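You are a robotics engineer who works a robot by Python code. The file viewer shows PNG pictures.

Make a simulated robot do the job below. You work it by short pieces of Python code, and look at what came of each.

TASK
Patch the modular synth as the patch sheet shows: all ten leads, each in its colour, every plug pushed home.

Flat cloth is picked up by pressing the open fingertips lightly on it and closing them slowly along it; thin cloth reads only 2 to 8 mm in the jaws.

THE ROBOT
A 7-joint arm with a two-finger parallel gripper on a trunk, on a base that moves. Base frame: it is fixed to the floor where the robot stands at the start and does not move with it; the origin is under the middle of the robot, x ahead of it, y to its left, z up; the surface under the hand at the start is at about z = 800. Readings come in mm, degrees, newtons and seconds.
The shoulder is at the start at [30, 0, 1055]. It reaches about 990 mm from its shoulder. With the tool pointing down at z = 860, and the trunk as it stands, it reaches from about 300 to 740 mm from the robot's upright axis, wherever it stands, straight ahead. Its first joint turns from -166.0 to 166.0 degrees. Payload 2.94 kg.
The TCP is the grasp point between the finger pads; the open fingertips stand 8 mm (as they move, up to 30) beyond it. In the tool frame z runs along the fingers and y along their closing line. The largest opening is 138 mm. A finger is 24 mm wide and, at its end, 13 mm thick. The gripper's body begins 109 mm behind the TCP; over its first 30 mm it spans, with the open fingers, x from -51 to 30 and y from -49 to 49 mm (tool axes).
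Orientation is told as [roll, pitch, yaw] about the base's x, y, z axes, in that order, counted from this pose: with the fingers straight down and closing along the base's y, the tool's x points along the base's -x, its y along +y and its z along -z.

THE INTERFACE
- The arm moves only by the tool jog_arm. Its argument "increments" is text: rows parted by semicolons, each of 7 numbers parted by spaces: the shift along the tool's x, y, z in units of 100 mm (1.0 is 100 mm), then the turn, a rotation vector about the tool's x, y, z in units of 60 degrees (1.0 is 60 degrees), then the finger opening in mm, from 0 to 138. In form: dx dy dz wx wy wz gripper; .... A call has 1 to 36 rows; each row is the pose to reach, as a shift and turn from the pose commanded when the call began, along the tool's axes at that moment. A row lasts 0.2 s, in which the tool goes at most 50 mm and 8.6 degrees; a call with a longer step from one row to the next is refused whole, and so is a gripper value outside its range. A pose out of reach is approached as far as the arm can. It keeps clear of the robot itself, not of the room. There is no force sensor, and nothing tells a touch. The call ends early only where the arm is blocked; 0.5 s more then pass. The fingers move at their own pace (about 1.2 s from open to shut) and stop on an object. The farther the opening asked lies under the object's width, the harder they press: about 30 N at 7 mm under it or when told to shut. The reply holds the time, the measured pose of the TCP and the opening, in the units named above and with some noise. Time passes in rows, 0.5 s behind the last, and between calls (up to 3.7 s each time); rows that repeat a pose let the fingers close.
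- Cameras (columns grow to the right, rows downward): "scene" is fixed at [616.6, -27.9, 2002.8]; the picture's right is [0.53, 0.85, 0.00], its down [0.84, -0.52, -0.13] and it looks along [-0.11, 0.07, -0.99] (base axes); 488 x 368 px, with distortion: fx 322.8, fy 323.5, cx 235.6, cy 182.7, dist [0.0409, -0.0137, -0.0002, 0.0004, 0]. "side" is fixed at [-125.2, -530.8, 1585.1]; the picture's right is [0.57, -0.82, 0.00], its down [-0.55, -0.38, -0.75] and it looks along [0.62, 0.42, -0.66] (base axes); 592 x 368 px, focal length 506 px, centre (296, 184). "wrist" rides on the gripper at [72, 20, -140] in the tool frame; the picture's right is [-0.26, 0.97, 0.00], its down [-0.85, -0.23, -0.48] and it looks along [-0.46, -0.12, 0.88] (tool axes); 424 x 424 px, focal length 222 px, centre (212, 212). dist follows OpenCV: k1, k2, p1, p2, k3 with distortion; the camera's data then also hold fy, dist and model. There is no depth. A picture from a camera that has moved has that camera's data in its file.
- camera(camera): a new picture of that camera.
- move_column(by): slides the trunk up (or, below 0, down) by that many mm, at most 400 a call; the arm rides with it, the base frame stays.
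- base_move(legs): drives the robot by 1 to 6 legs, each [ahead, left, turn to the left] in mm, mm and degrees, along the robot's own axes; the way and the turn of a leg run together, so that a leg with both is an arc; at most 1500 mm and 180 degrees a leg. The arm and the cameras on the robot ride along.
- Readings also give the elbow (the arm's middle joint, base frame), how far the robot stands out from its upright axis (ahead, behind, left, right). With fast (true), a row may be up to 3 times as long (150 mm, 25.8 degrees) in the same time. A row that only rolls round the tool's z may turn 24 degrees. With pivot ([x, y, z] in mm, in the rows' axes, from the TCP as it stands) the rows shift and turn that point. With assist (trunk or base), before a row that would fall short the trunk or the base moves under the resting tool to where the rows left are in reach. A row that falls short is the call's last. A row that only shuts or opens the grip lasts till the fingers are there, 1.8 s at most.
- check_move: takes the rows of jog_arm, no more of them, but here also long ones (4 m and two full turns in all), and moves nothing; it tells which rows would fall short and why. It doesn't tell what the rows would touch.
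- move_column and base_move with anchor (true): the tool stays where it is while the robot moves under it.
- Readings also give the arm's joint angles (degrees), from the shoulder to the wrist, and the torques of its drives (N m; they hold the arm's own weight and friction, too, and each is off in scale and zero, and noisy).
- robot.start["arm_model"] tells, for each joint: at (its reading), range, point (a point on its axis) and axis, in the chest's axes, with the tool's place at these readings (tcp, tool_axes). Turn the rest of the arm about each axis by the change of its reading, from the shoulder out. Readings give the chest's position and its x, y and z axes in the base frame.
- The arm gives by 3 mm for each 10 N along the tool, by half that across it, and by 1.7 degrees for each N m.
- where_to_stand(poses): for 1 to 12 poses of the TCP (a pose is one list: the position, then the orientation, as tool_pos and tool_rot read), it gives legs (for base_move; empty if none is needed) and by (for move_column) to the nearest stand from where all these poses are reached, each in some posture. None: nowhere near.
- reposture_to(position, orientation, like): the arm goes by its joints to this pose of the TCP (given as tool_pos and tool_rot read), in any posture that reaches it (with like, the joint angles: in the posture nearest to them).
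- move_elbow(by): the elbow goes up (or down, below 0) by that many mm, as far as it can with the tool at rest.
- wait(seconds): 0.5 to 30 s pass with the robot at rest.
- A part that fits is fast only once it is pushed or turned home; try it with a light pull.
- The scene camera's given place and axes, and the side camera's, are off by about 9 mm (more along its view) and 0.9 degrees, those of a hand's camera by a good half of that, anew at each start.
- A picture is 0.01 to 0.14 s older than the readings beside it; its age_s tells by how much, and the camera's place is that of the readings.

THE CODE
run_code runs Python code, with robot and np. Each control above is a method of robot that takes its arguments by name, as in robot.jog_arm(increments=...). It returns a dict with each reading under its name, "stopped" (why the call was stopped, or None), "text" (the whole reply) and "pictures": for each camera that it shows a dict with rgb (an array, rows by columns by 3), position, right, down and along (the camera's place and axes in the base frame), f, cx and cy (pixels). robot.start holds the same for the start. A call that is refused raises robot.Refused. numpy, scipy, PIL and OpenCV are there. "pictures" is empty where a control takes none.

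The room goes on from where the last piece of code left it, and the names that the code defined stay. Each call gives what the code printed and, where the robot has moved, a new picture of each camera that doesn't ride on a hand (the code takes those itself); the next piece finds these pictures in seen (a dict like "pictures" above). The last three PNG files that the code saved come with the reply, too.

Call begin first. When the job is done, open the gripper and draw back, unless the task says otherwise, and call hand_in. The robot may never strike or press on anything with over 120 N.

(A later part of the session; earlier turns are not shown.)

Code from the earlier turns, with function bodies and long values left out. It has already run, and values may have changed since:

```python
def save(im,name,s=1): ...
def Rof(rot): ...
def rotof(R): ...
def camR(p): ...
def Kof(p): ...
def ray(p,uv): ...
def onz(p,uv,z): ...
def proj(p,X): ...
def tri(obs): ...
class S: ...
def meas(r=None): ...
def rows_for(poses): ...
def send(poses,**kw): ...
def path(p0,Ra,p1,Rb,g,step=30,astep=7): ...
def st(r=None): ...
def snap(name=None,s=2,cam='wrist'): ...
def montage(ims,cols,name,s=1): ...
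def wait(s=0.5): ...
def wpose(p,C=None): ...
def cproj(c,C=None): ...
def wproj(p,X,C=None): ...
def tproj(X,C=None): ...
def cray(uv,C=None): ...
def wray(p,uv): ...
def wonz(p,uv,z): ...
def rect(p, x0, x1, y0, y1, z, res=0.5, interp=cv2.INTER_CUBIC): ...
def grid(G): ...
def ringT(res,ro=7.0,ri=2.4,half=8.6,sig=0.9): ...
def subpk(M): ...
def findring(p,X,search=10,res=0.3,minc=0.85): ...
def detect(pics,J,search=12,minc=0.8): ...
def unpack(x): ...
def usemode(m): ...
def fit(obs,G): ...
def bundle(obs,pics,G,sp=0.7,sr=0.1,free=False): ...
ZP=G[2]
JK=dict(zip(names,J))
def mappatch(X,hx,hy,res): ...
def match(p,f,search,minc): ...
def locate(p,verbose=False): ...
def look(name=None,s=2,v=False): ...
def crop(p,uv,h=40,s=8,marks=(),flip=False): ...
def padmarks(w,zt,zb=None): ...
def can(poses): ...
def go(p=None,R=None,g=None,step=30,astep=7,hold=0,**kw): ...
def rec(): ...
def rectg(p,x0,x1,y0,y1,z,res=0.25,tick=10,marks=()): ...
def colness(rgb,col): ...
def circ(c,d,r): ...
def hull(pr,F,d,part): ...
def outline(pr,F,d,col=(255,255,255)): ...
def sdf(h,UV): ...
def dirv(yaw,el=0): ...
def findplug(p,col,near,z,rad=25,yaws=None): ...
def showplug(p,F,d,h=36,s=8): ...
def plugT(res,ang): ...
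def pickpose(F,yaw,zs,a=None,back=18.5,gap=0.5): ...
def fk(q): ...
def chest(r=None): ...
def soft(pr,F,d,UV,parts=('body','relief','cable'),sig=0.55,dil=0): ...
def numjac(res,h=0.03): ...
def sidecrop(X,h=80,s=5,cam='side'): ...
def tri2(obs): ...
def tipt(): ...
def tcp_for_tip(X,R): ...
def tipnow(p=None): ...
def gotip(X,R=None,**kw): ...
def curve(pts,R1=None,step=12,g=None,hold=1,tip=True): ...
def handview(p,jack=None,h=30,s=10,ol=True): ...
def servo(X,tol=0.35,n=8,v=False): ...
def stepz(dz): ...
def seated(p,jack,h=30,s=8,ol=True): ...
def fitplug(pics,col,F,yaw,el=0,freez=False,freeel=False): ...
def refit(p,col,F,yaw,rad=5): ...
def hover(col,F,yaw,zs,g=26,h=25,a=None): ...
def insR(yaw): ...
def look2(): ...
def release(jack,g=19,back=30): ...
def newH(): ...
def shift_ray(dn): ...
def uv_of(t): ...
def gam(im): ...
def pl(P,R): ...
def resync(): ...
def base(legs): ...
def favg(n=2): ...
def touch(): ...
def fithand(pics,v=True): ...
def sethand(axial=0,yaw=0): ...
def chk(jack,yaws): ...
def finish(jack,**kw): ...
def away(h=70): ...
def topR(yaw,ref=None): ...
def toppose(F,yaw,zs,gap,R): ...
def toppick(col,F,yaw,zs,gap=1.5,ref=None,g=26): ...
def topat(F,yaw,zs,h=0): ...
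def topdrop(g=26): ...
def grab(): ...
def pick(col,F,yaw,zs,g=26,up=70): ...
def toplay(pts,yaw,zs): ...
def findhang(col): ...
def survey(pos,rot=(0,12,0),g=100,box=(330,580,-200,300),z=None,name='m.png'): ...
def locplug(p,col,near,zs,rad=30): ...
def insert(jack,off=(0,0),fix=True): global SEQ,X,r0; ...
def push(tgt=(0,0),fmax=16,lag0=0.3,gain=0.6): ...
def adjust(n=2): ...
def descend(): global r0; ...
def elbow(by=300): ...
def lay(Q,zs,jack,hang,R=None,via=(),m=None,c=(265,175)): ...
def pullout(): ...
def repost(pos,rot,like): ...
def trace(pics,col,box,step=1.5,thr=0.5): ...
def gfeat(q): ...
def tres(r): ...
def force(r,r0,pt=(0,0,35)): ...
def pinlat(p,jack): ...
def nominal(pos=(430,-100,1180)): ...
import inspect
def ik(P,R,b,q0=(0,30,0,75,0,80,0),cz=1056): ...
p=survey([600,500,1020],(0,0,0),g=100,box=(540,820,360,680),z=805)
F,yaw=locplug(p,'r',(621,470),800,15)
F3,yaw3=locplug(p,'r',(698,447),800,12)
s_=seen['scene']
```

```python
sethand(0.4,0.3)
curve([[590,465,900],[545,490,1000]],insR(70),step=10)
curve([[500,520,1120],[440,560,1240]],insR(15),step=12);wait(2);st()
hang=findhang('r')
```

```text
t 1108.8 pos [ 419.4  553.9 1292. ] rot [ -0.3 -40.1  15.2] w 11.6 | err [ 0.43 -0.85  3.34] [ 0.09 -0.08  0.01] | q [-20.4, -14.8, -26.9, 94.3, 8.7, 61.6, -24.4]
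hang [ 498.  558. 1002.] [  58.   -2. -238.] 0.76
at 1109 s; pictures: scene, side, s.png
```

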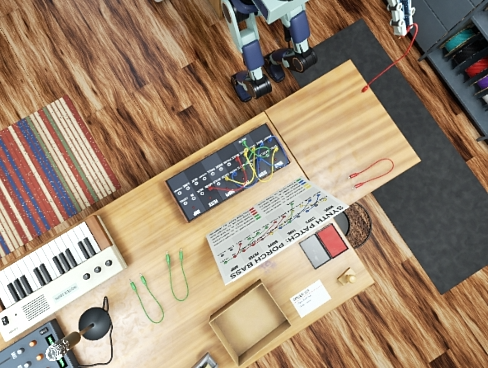

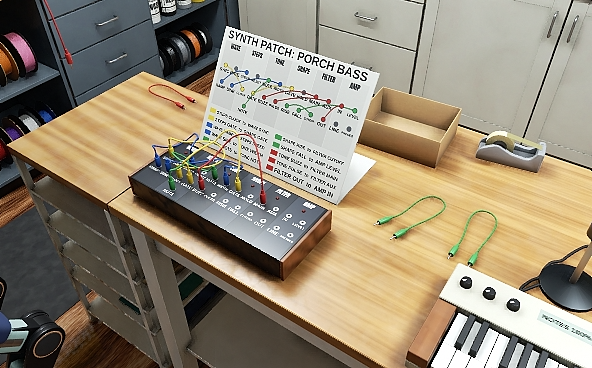

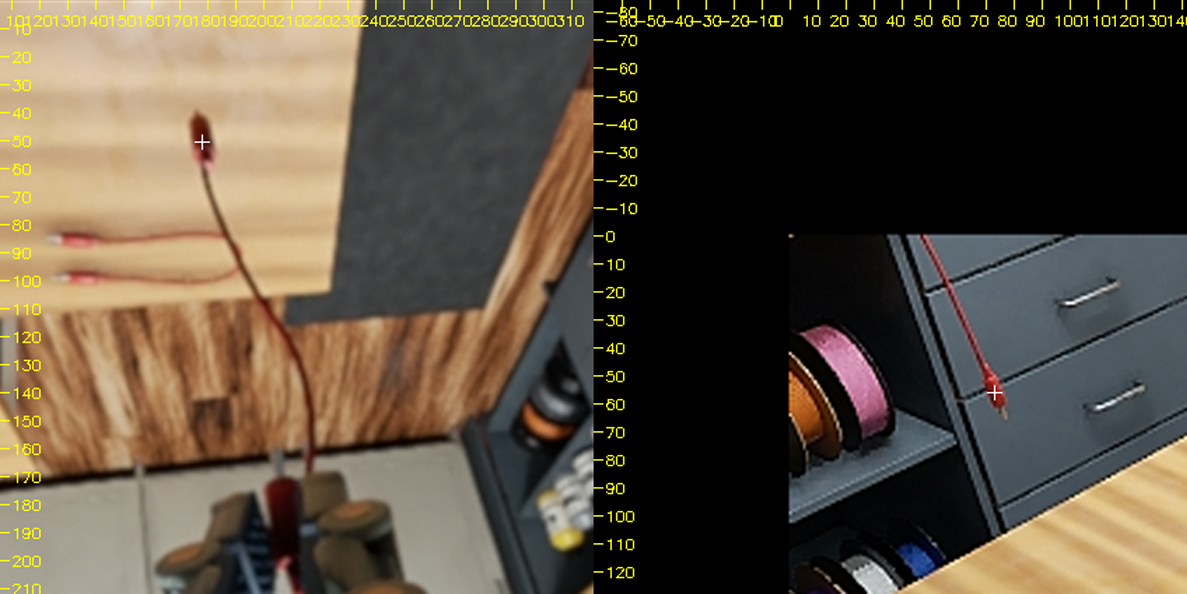

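```python
gotip([430,560,1290],step=12)
base([[-55,-690,0]]);wait(1)
chk('B5',[0,15,30,45])
gotip([385,-135,1150],insR(15),step=10);wait(3)
p=look(v=True);hang=findhang('r');st()
```

```text
None [-111.4, -86.9, 0.5] [358.3, -121.2, 1339.7] [-0.3, -40.1, 15.3] [-114.9, -86.9, 1057.4]
B5 0 every row is in reach
B5 15 every row is in reach
B5 30 every row is in reach
B5 45 every row is in reach
locate n 12 res 0.08 corr [-0.45  0.64  0.09  0.08  0.04  0.07]
hang [ 419. -135.  921.] [  34.    0. -229.] 0.86
t 1129.4 pos [ 363.8 -140.9 1198.1] rot [ -0.3 -40.1  15.3] w 11.6 | err [-0.17 -0.65 -0.56] [ 0.09 -0.08  0.11] | q [-19.6, -17.3, -30.2, 111.0, 11.2, 48.2, -31.9]
at 1129 s; pictures: scene, side, s.png
```

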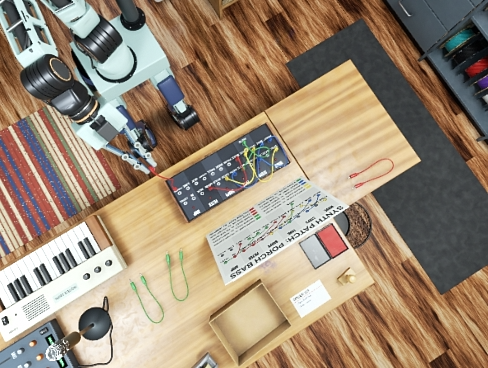

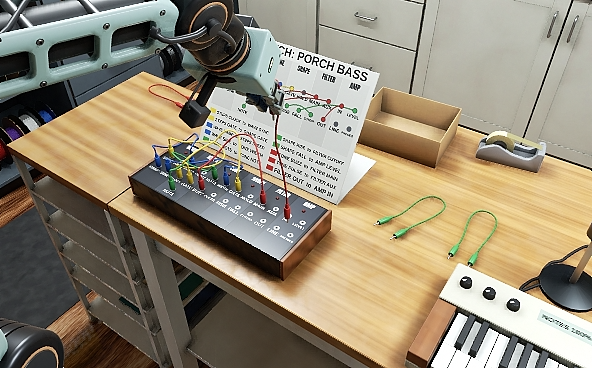

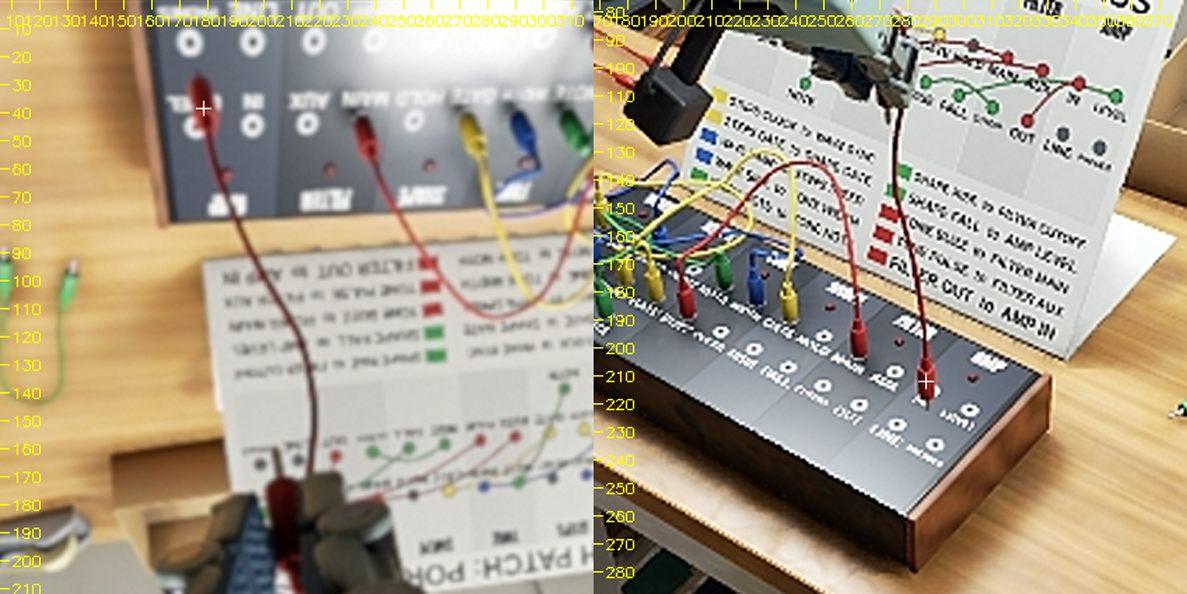

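```python
p=lay((442,-136),ZP,'B5',hang,R=insR(5),via=[[410,0,985]],m=(-0.05,1,0))
```

```text
locate n 41 res 0.11 corr [ 0.23 -0.44  0.85 -0.    0.01 -0.03]
t 1146.9 pos [403.5  68.  928.7] rot [ -0.5 -40.1   5.4] w 11.6 | err [-0.1   0.56  0.07] [-0.07 -0.11  0.08] | q [-69.5, 18.7, -50.9, 131.5, -32.0, -2.0, 52.7]
at 1147 s; pictures: scene, side, w.png, c.png, s.png
```

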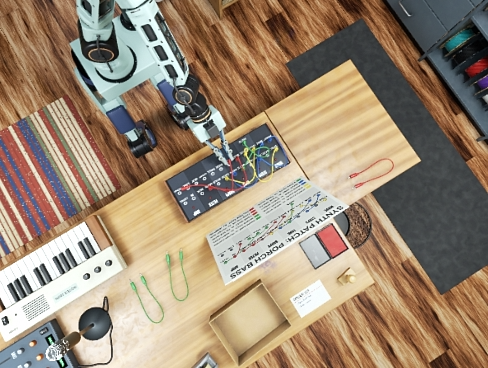

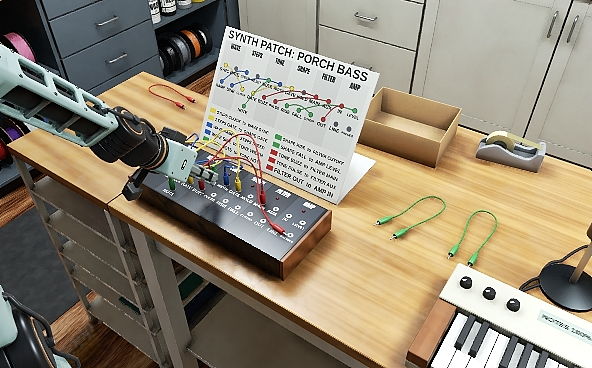

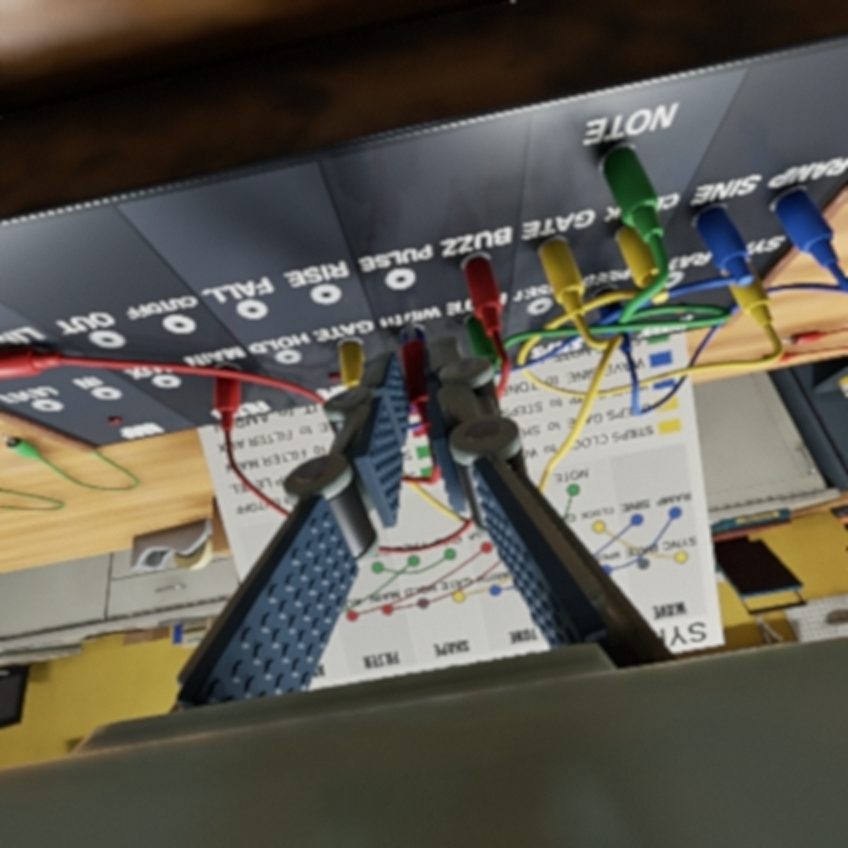

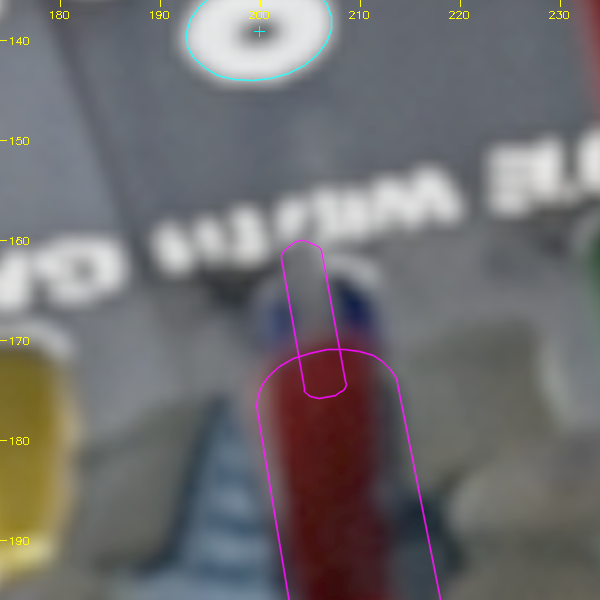

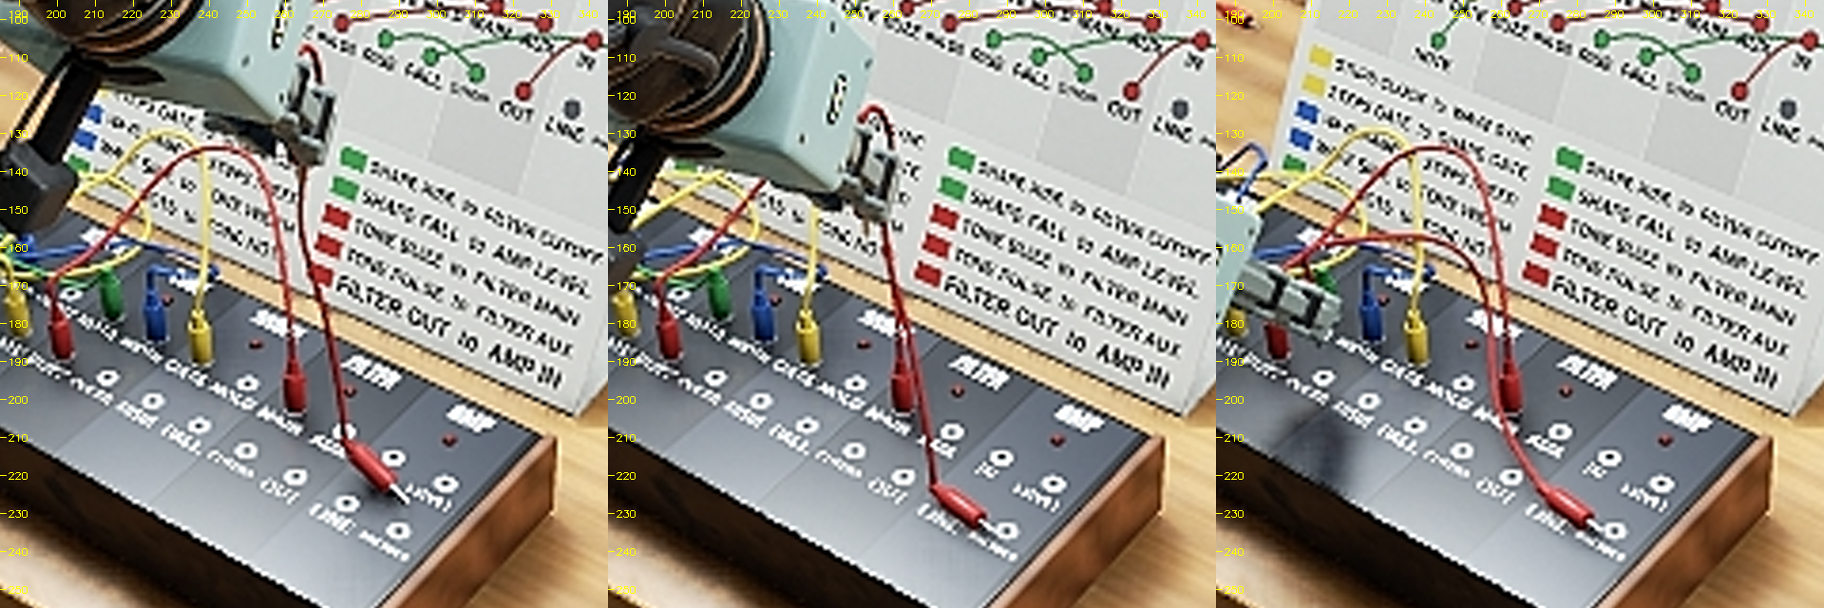

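```python
print(finish('B5'))
```

```text
pin lateral 0.21 dip 125 [0.19 0.26 1.21] n 39
entry [[0.3, 0.3, 0.1, 2.1, 0.3], [0.2, 0.2, 0.1, 0.3, 1.1], [-0.0, -0.3, -0.7, 1.9, 1.1], [-0.0, -0.3, -1.6, 0.7, 1.0], [-0.1, -0.2, -1.8, 4.0, 1.6], [-0.1, -0.2, -2.3, 5.3, 2.0]]
u -0.1 -0.3 -0.4 -0.3 -0.3 -0.3 -0.3 -0.3 -0.3 -0.2 -0.2 -0.2 -0.2 -0.1 0.2
v -0.2 -0.1 -0.1 -0.1 -0.1 -0.1 -0.1 -0.1 -0.1 -0.1 -0.1 -0.1 -0.1 -0.1 -0.0
depth -3.4 -5.3 -6.0 -7.0 -7.2 -8.0 -8.2 -8.8 -10.7 -12.2 -12.4 -12.7 -12.7 -12.7 -12.8
Fz 4 7 4 6 9 10 11 12 12 11 10 10 12 14 19
last [  0.23  -0.02 -12.79  -4.29  -0.12  18.99   6.42] w 11.6 NOT HOME
False
at 1160 s; pictures: scene, side, c.png
```

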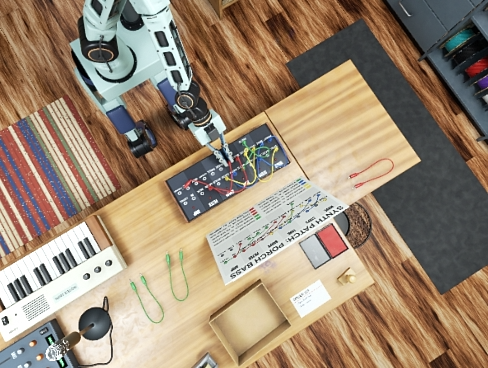

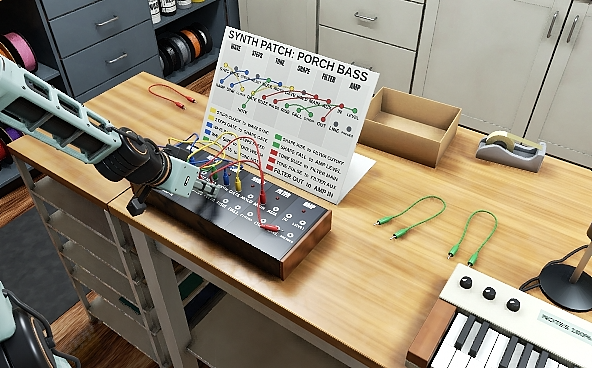

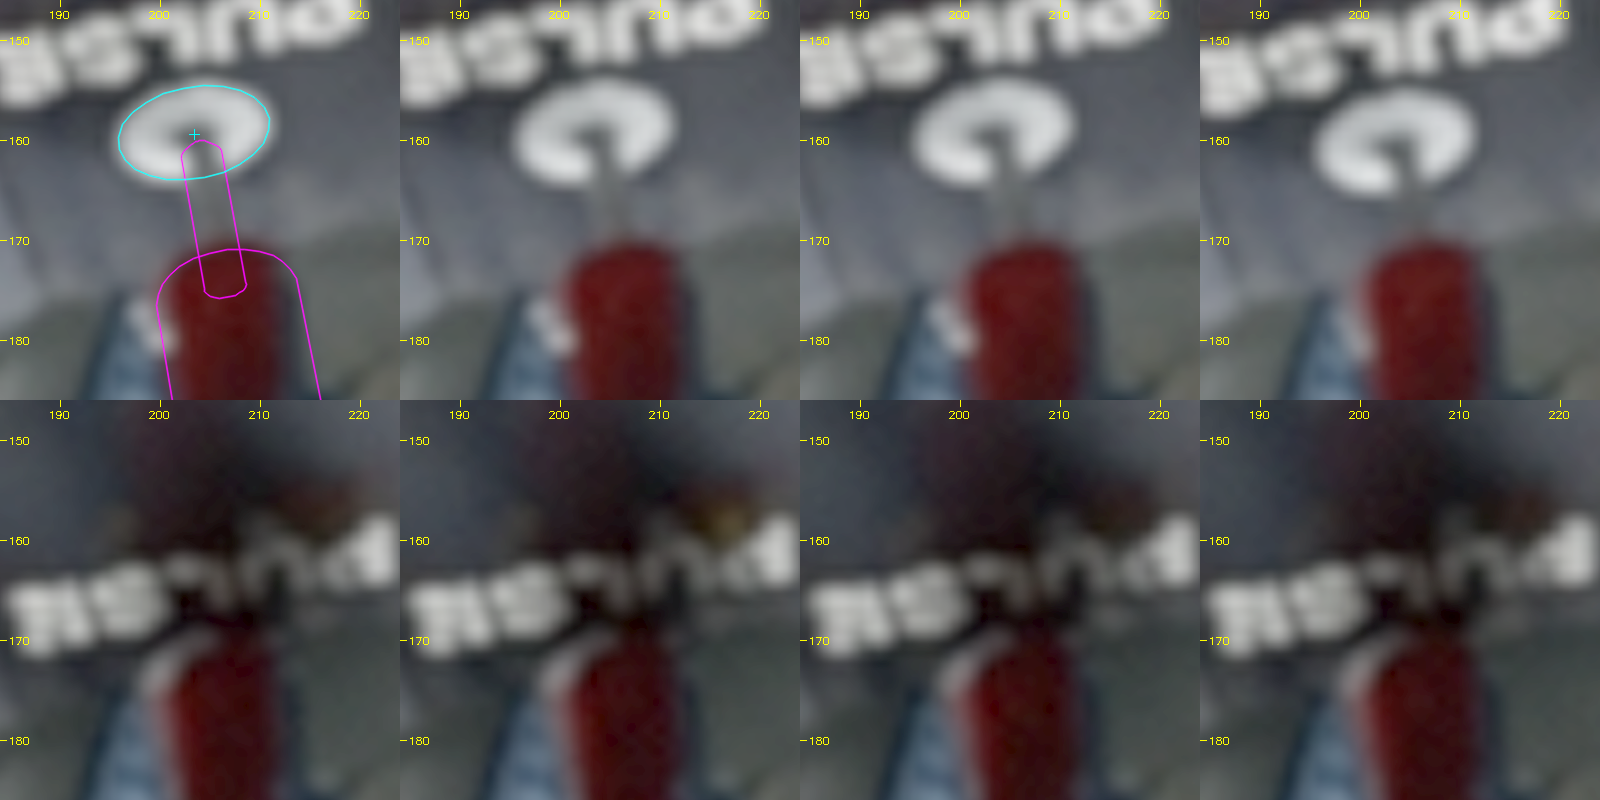

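```python
p=release('B5');
montage([seated(p,'B5'),seated(p,'B4'),seated(p,'B3')],3,'w.png')
```

```text
after release F [-2.22  0.16  3.18]
at 1163 s; pictures: scene, side, c.png, w.png
```

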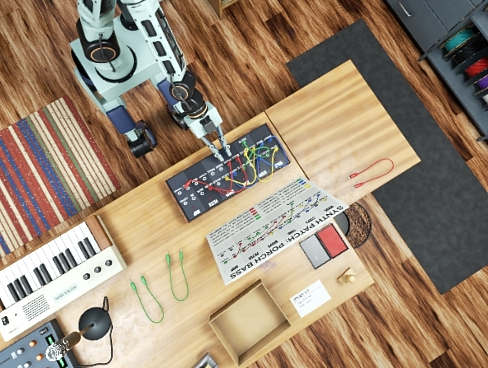

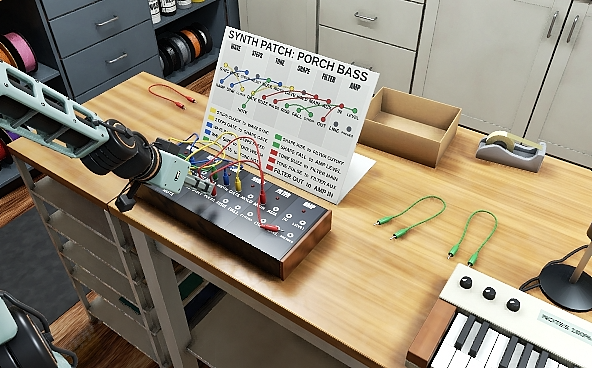

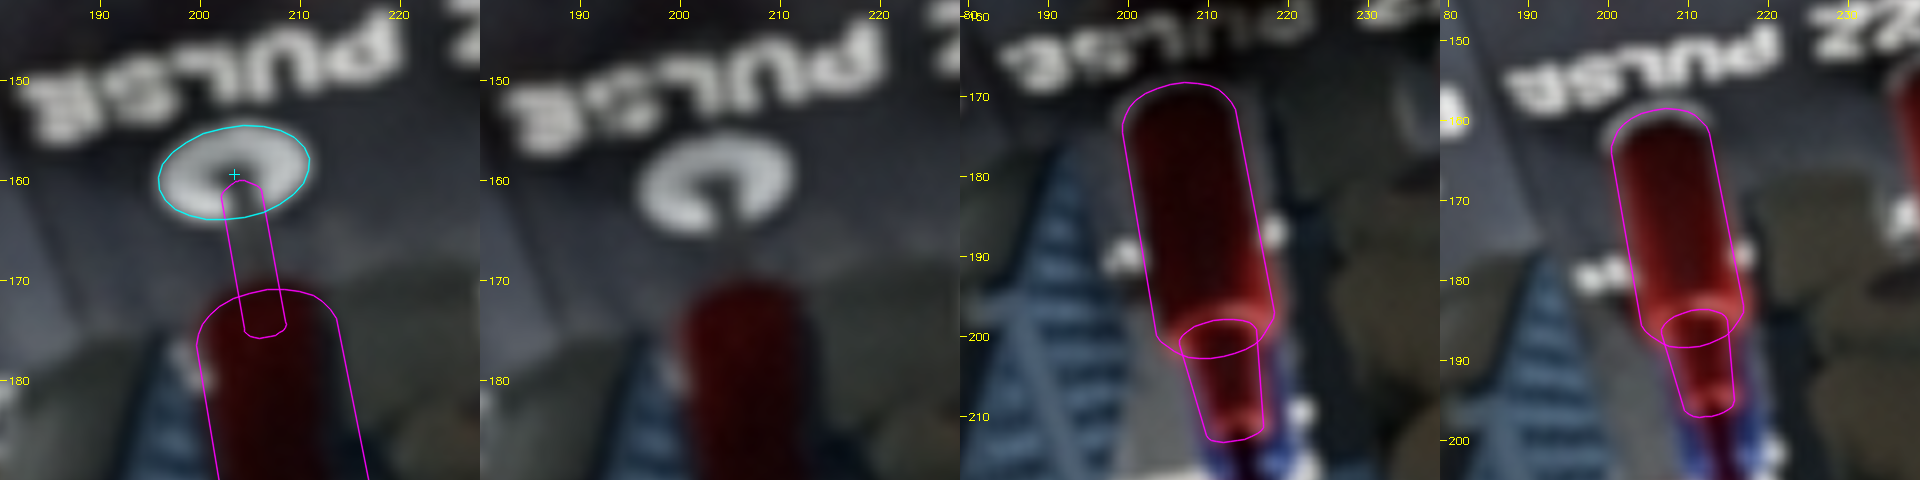

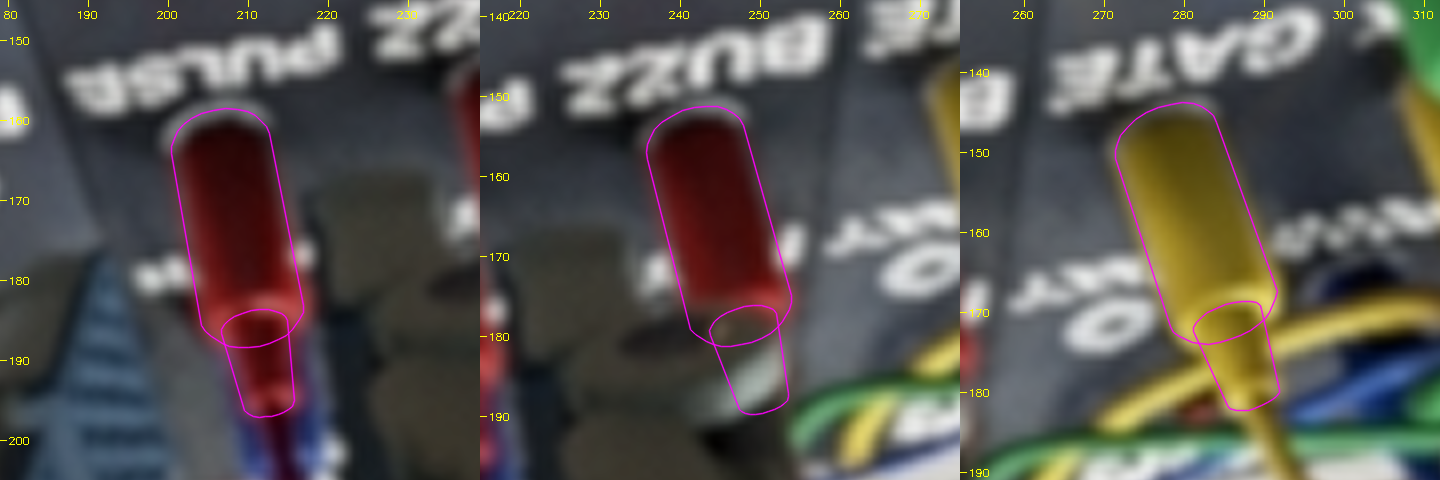

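```python
away(110);go([390,-20,1120],[0,-10,0]);nominal((400,-100,1150))
p=survey([390,-70,1040],(0,15,0),g=100)
F,yaw=locplug(p,'r',(413,-108),ZP)
save(sidecrop([440,-30,900],70,6),'s.png')
```

```text
Traceback (most recent call last):
  File "code109", line 1, in <module>
    away(110);go([390,-20,1120],[0,-10,0]);nominal((400,-100,1150))
                                           ~~~~~~~^^^^^^^^^^^^^^^^^
  File "code90", line 2, in nominal
    go(pos,[0,0,0],g=26);c=chest()[0];a=-np.degrees(np.arctan2(pos[1]-c[1],pos[0]-c[0]));repost(pos,[0,0,0],[a,15,0,75,0,88,-a])
                                                                                         ~~~~~~^^^^^^^^^^^^^^^^^^^^^^^^^^^^^^^^^
  File "code78", line 2, in repost
    r=robot.reposture_to(position=list(map(float,pos)),orientation=list(map(float,rot)),like=like);S.last=r;S.p=np.array(pos,float);S.R=Rof(rot);st();print(r['stopped'])
Refused: it found no way there; nothing moved
at 1169 s; pictures: scene, side
```

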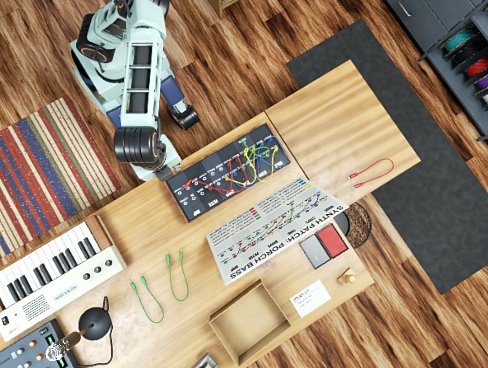

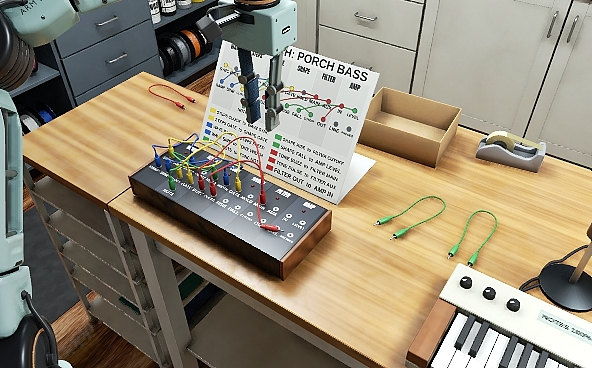

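```python
st();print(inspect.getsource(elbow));elbow(100);st()
```

```text
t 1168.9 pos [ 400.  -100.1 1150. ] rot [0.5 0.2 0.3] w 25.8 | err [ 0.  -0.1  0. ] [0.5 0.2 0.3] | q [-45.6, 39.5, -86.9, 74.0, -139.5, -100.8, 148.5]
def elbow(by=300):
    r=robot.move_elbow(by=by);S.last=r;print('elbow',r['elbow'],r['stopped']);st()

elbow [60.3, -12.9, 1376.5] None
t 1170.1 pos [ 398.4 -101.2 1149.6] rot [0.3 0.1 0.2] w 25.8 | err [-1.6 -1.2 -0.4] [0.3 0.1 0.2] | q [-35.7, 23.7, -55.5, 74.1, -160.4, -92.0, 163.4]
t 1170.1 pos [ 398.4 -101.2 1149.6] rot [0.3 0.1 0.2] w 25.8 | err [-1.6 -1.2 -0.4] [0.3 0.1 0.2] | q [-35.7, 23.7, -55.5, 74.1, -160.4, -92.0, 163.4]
at 1170 s; pictures: scene, side
```

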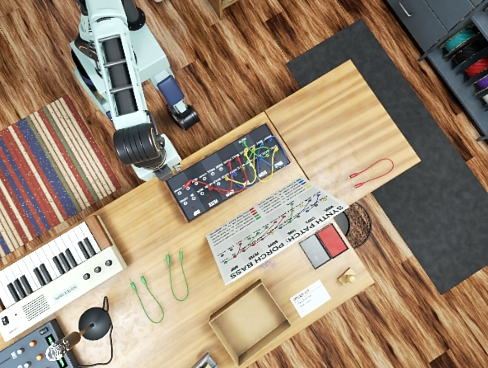

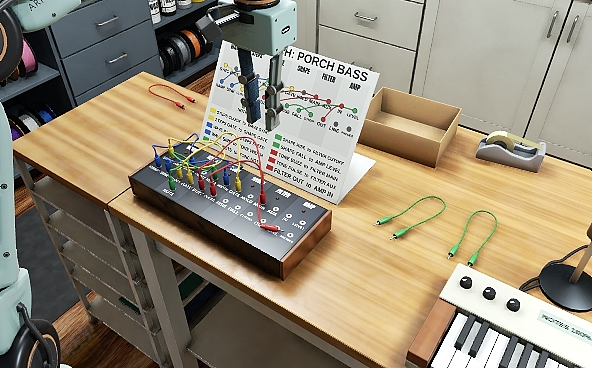

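```python
for pos,rot,like in [((520,-90,1300),[0,-60,0],[0,-5,0,100,0,25,0]),((560,-90,1350),[0,-75,0],[0,0,0,95,0,10,0])]:
    try:
        repost(pos,rot,like);break
    except robot.Refused as e: print(e)
```

```text
it found no way there; nothing moved
t 1174.3 pos [ 559.7  -91.  1349.7] rot [  0.  -75.    0.1] w 25.8 | err [-0.3 -1.  -0.3] [ 0.  -0.   0.1] | q [-12.3, -0.5, -13.1, 95.5, 2.1, 10.1, -2.3]
None
at 1174 s; pictures: scene, side
```

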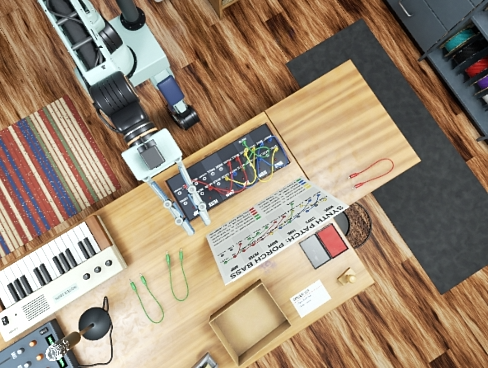

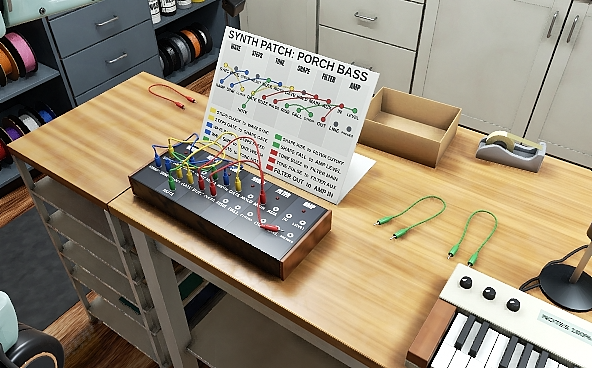

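```python
go([420,-90,1200],[0,0,0]);st();nominal((400,-100,1150))
p=survey([390,-70,1040],(0,15,0),g=100)
F,yaw=locplug(p,'r',(413,-108),ZP)
save(sidecrop([440,-30,900],70,6),'s.png')
```

```text
t 1177.1 pos [ 420.9  -89.3 1198.4] rot [ 0.  -0.1  0.1] w 25.8 | err [ 0.9  0.7 -1.6] [ 0.  -0.1  0.1] | q [-7.6, 22.0, -13.2, 58.7, 4.9, 99.5, -3.6]
t 1179.0 pos [ 399.8 -100.  1150.3] rot [0.1 0.2 0.1] w 25.8 | err [-0.2  0.   0.3] [0.1 0.2 0.1] | q [1.6, 16.6, -0.7, 74.2, 0.3, 89.3, -1.9]
None
locate n 27 res 0.09 corr [-0.19  0.29 -0.97 -0.01  0.02  0.02]
plug [ 413.52 -106.38  863.87] yaw -73.0 score 0.63 rms 0.19
at 1181 s; pictures: scene, side, m.png, s.png
```

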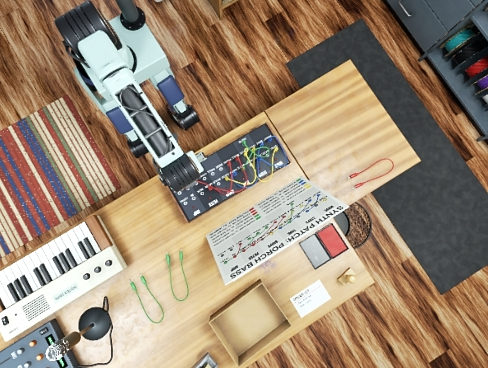

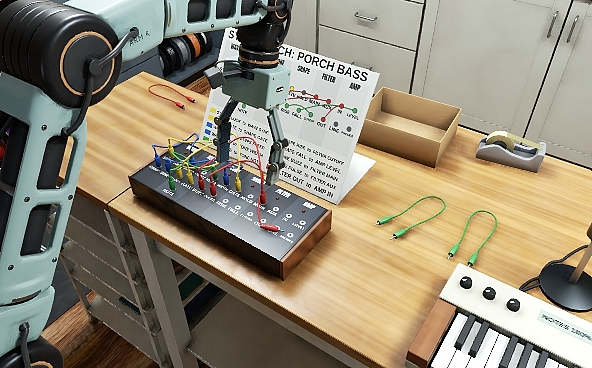

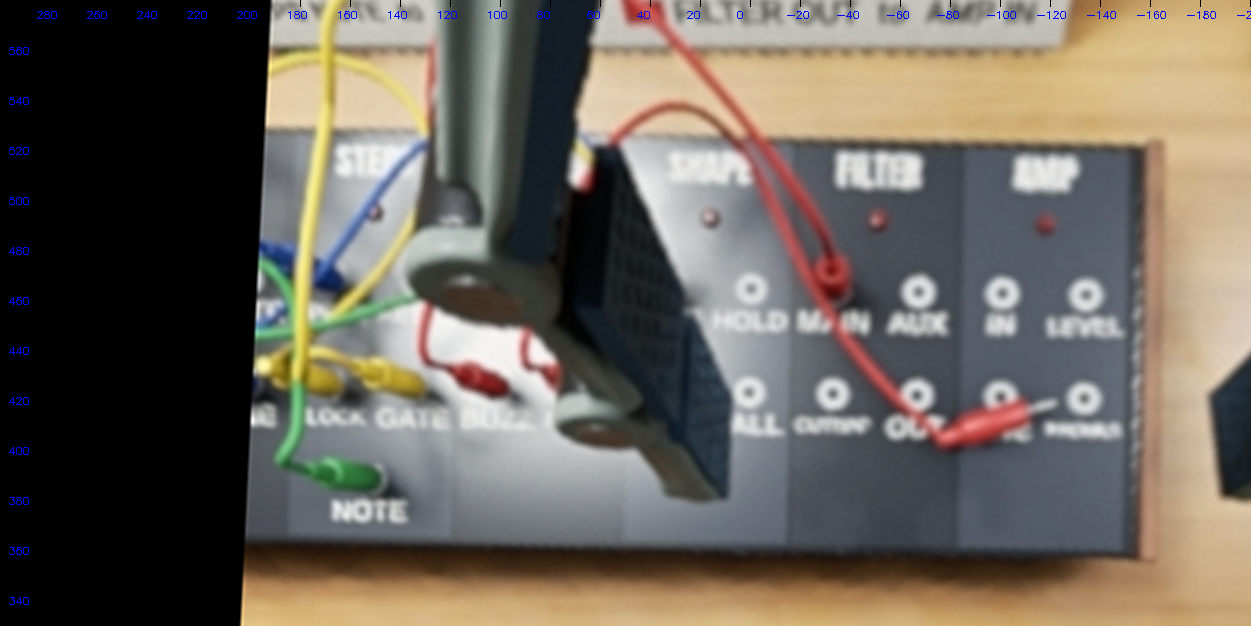

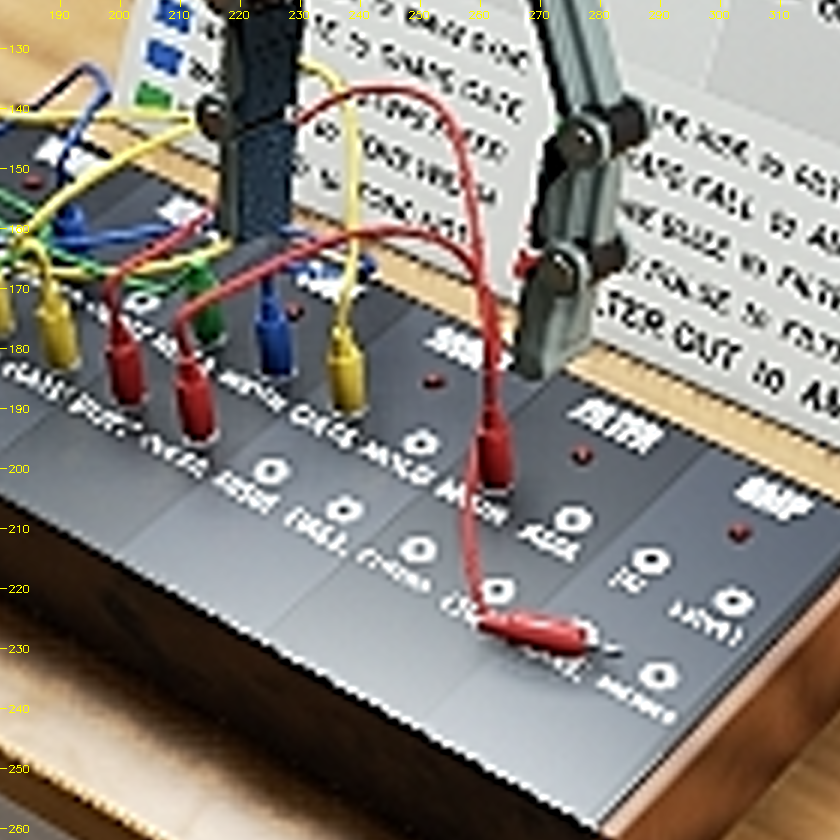

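```python
go([390,-110,1080],[0,15,50],g=26)
pick('r',F,yaw,ZP)
```

```text
hover [ 414.65 -108.01  863.87] yaw -71.6 score 0.74 rms 0.19 11 vis-cmd [-0.12  0.61  0.83]
touch 7: corner-zs 1.13 Ft [ 5.43 -0.61 40.27] dt [0.64 0.   0.77] back 19.2 score 0.73 rms 0.21 F [ 2.04 -1.76  4.46] loc 12
width 11.8 F [ 0.54 -0.96  2.73]
hand fit: axial 1.12 yaw 0.59 tip y 0.06 rms 1.06
t 1196.0 pos [401.6 -76.8 905.1] rot [  0.   50.  108.9] w 11.8 | err [-1.37 -1.08  1.24] [-0.   -0.    0.09] | q [-19.4, 34.0, 8.0, 108.8, -61.7, 66.4, -40.4]
at 1196 s; pictures: scene, side, c.png
```

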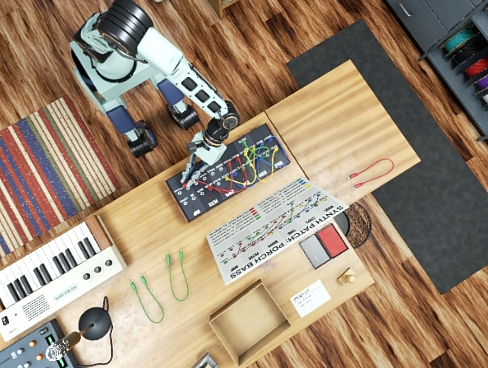

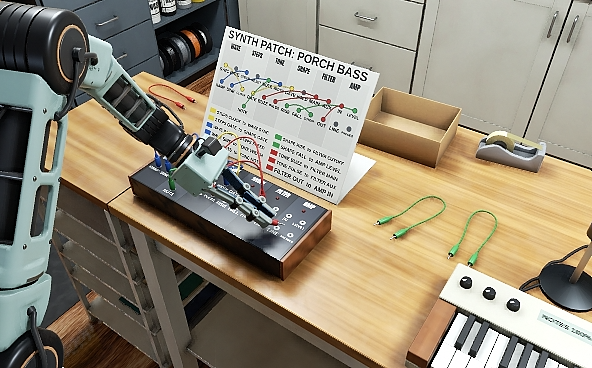

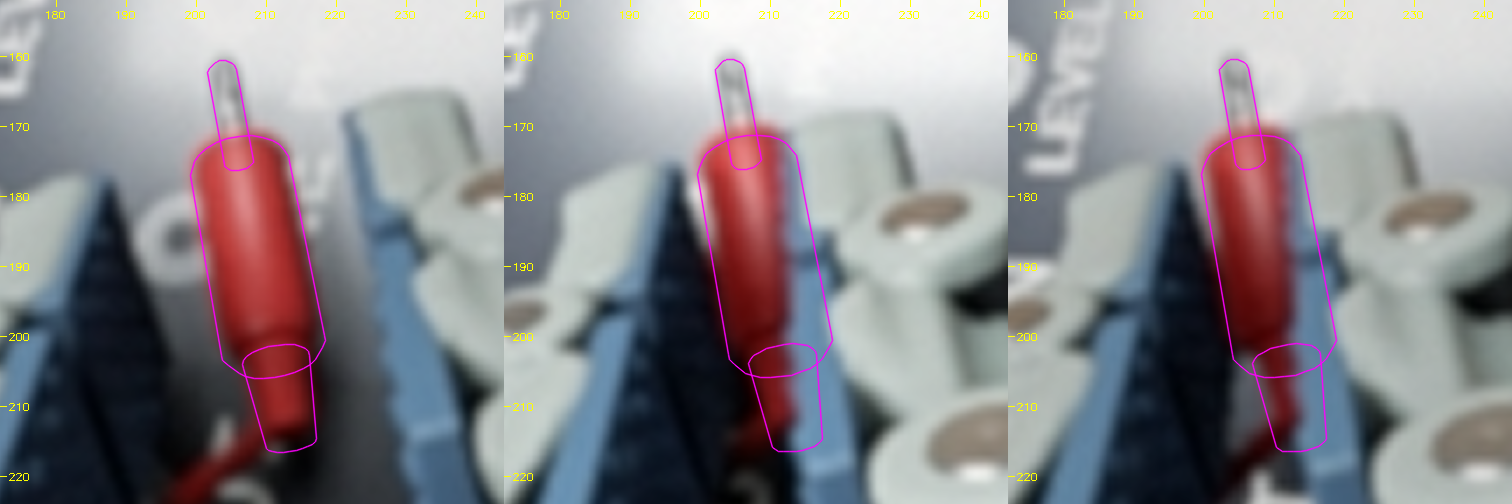

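```python
sethand(0.8,0.5);chk('A9',[45,60,75])
X=JK['A9'];ss=[]
curve([[430,-120,925],[470,-110,935]],insR(70),step=6);ss.append(snap())
curve([[505,-85,920],[495,-70,900],X+[0,0,22]],insR(65),step=6);wait(0.5);ss.append(snap())
p=look(v=True);st();save(p['rgb'],'w.png',2);save(gam(handview(p,'A9')),'c.png');save(sidecrop([440,-30,900],70,6),'s.png')
```

```text
A9 45 every row is in reach
A9 60 every row is in reach
A9 75 every row is in reach
locate n 27 res 0.09 corr [ 0.78  0.13  0.82 -0.05 -0.03 -0.03]
t 1205.0 pos [453.4 -85.5 928.3] rot [ -0.8 -40.   65.8] w 11.8 | err [-1.84  1.45 -0.87] [ 0.12 -0.18  0.29] | q [41.6, 33.3, 29.5, 102.9, 34.0, 45.9, -106.0]
at 1205 s; pictures: scene, side, w.png, c.png, s.png
```

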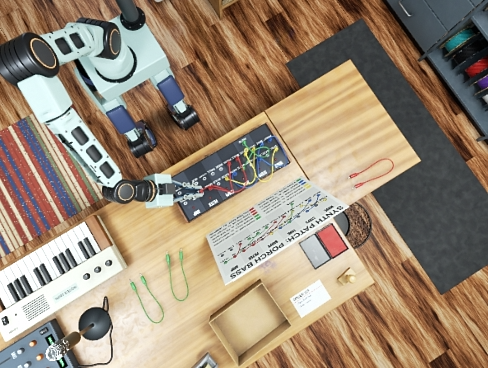

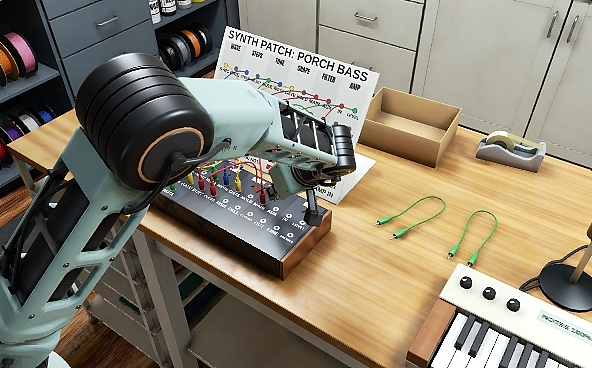

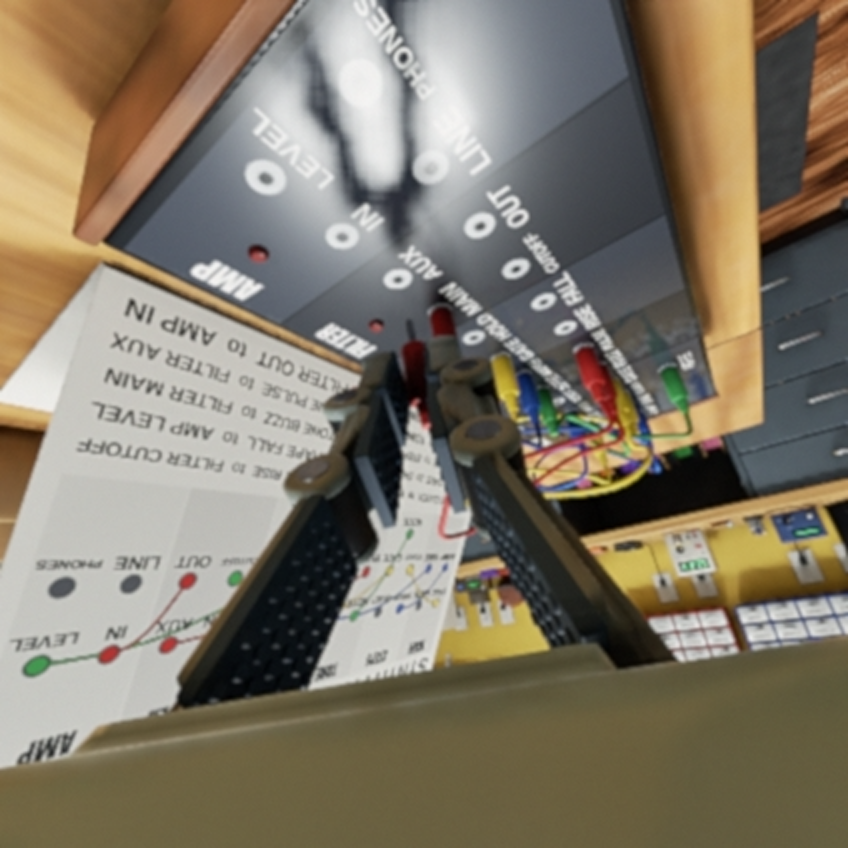

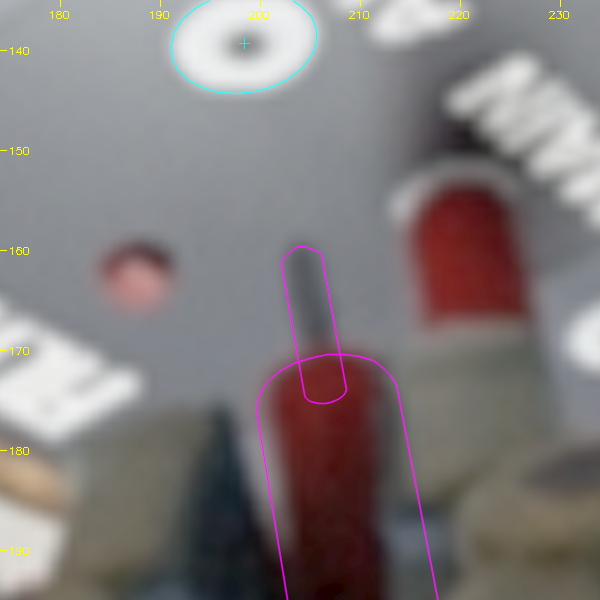

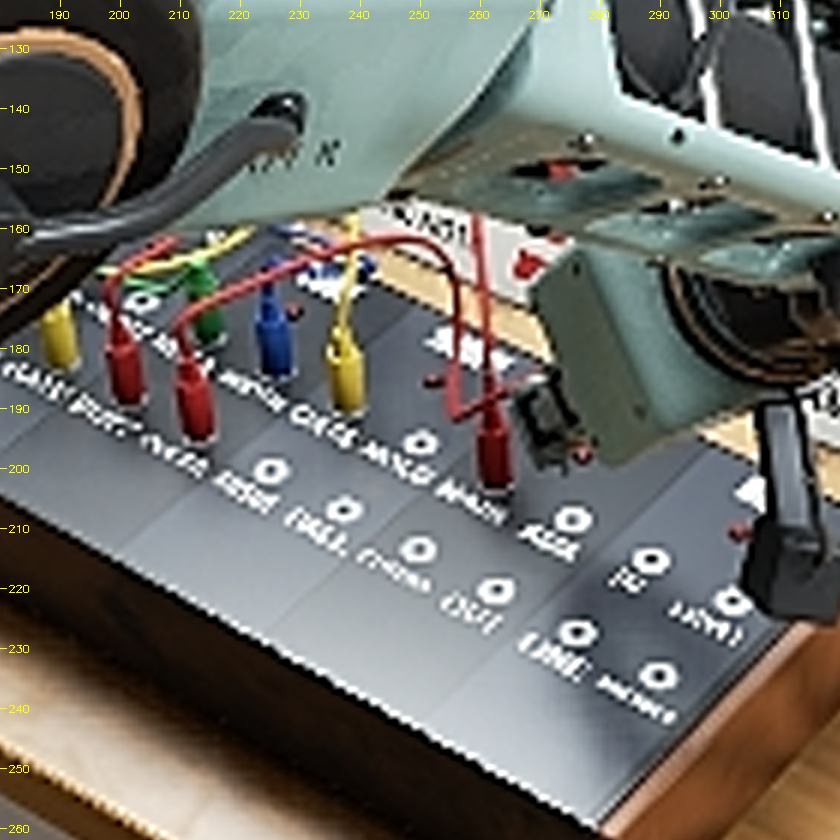

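```python
print(finish('A9'))
```

```text
pin lateral 0.18 dip 141 [ 0.13 -0.5   1.71] n 27
entry [[-0.5, 0.2, -0.7, -0.4, -0.1], [-0.0, 0.2, -1.6, -0.7, -0.2], [-0.0, 0.2, -1.6, -0.1, 0.6], [0.0, 0.2, -2.1, 1.2, 0.9], [-0.0, 0.2, -2.2, 1.6, 1.7], [-0.0, 0.2, -3.3, 3.2, 1.4]]
u -0.1 -0.0 -0.0 -0.0 -0.0 -0.0 -0.0 0.0 0.0 -0.0 0.0 0.0 0.0 0.0 0.0 0.1 0.4
v 0.2 0.2 0.2 0.2 0.2 0.2 0.2 0.2 0.2 0.2 0.2 0.2 0.1 0.2 0.2 0.1 0.0
depth -3.9 -5.2 -5.3 -6.5 -7.0 -7.7 -8.1 -8.8 -9.1 -11.3 -11.6 -11.8 -12.9 -13.2 -13.2 -13.2 -13.2
Fz 4 3 2 3 5 7 6 9 10 9 7 9 8 10 13 14 20
last [  0.41   0.01 -13.25  -2.76   2.33  19.64   8.41] w 11.8 OK
after release F [ 0.92  0.95 -1.13]
True
at 1221 s; pictures: scene, side, c.png, w.png
```

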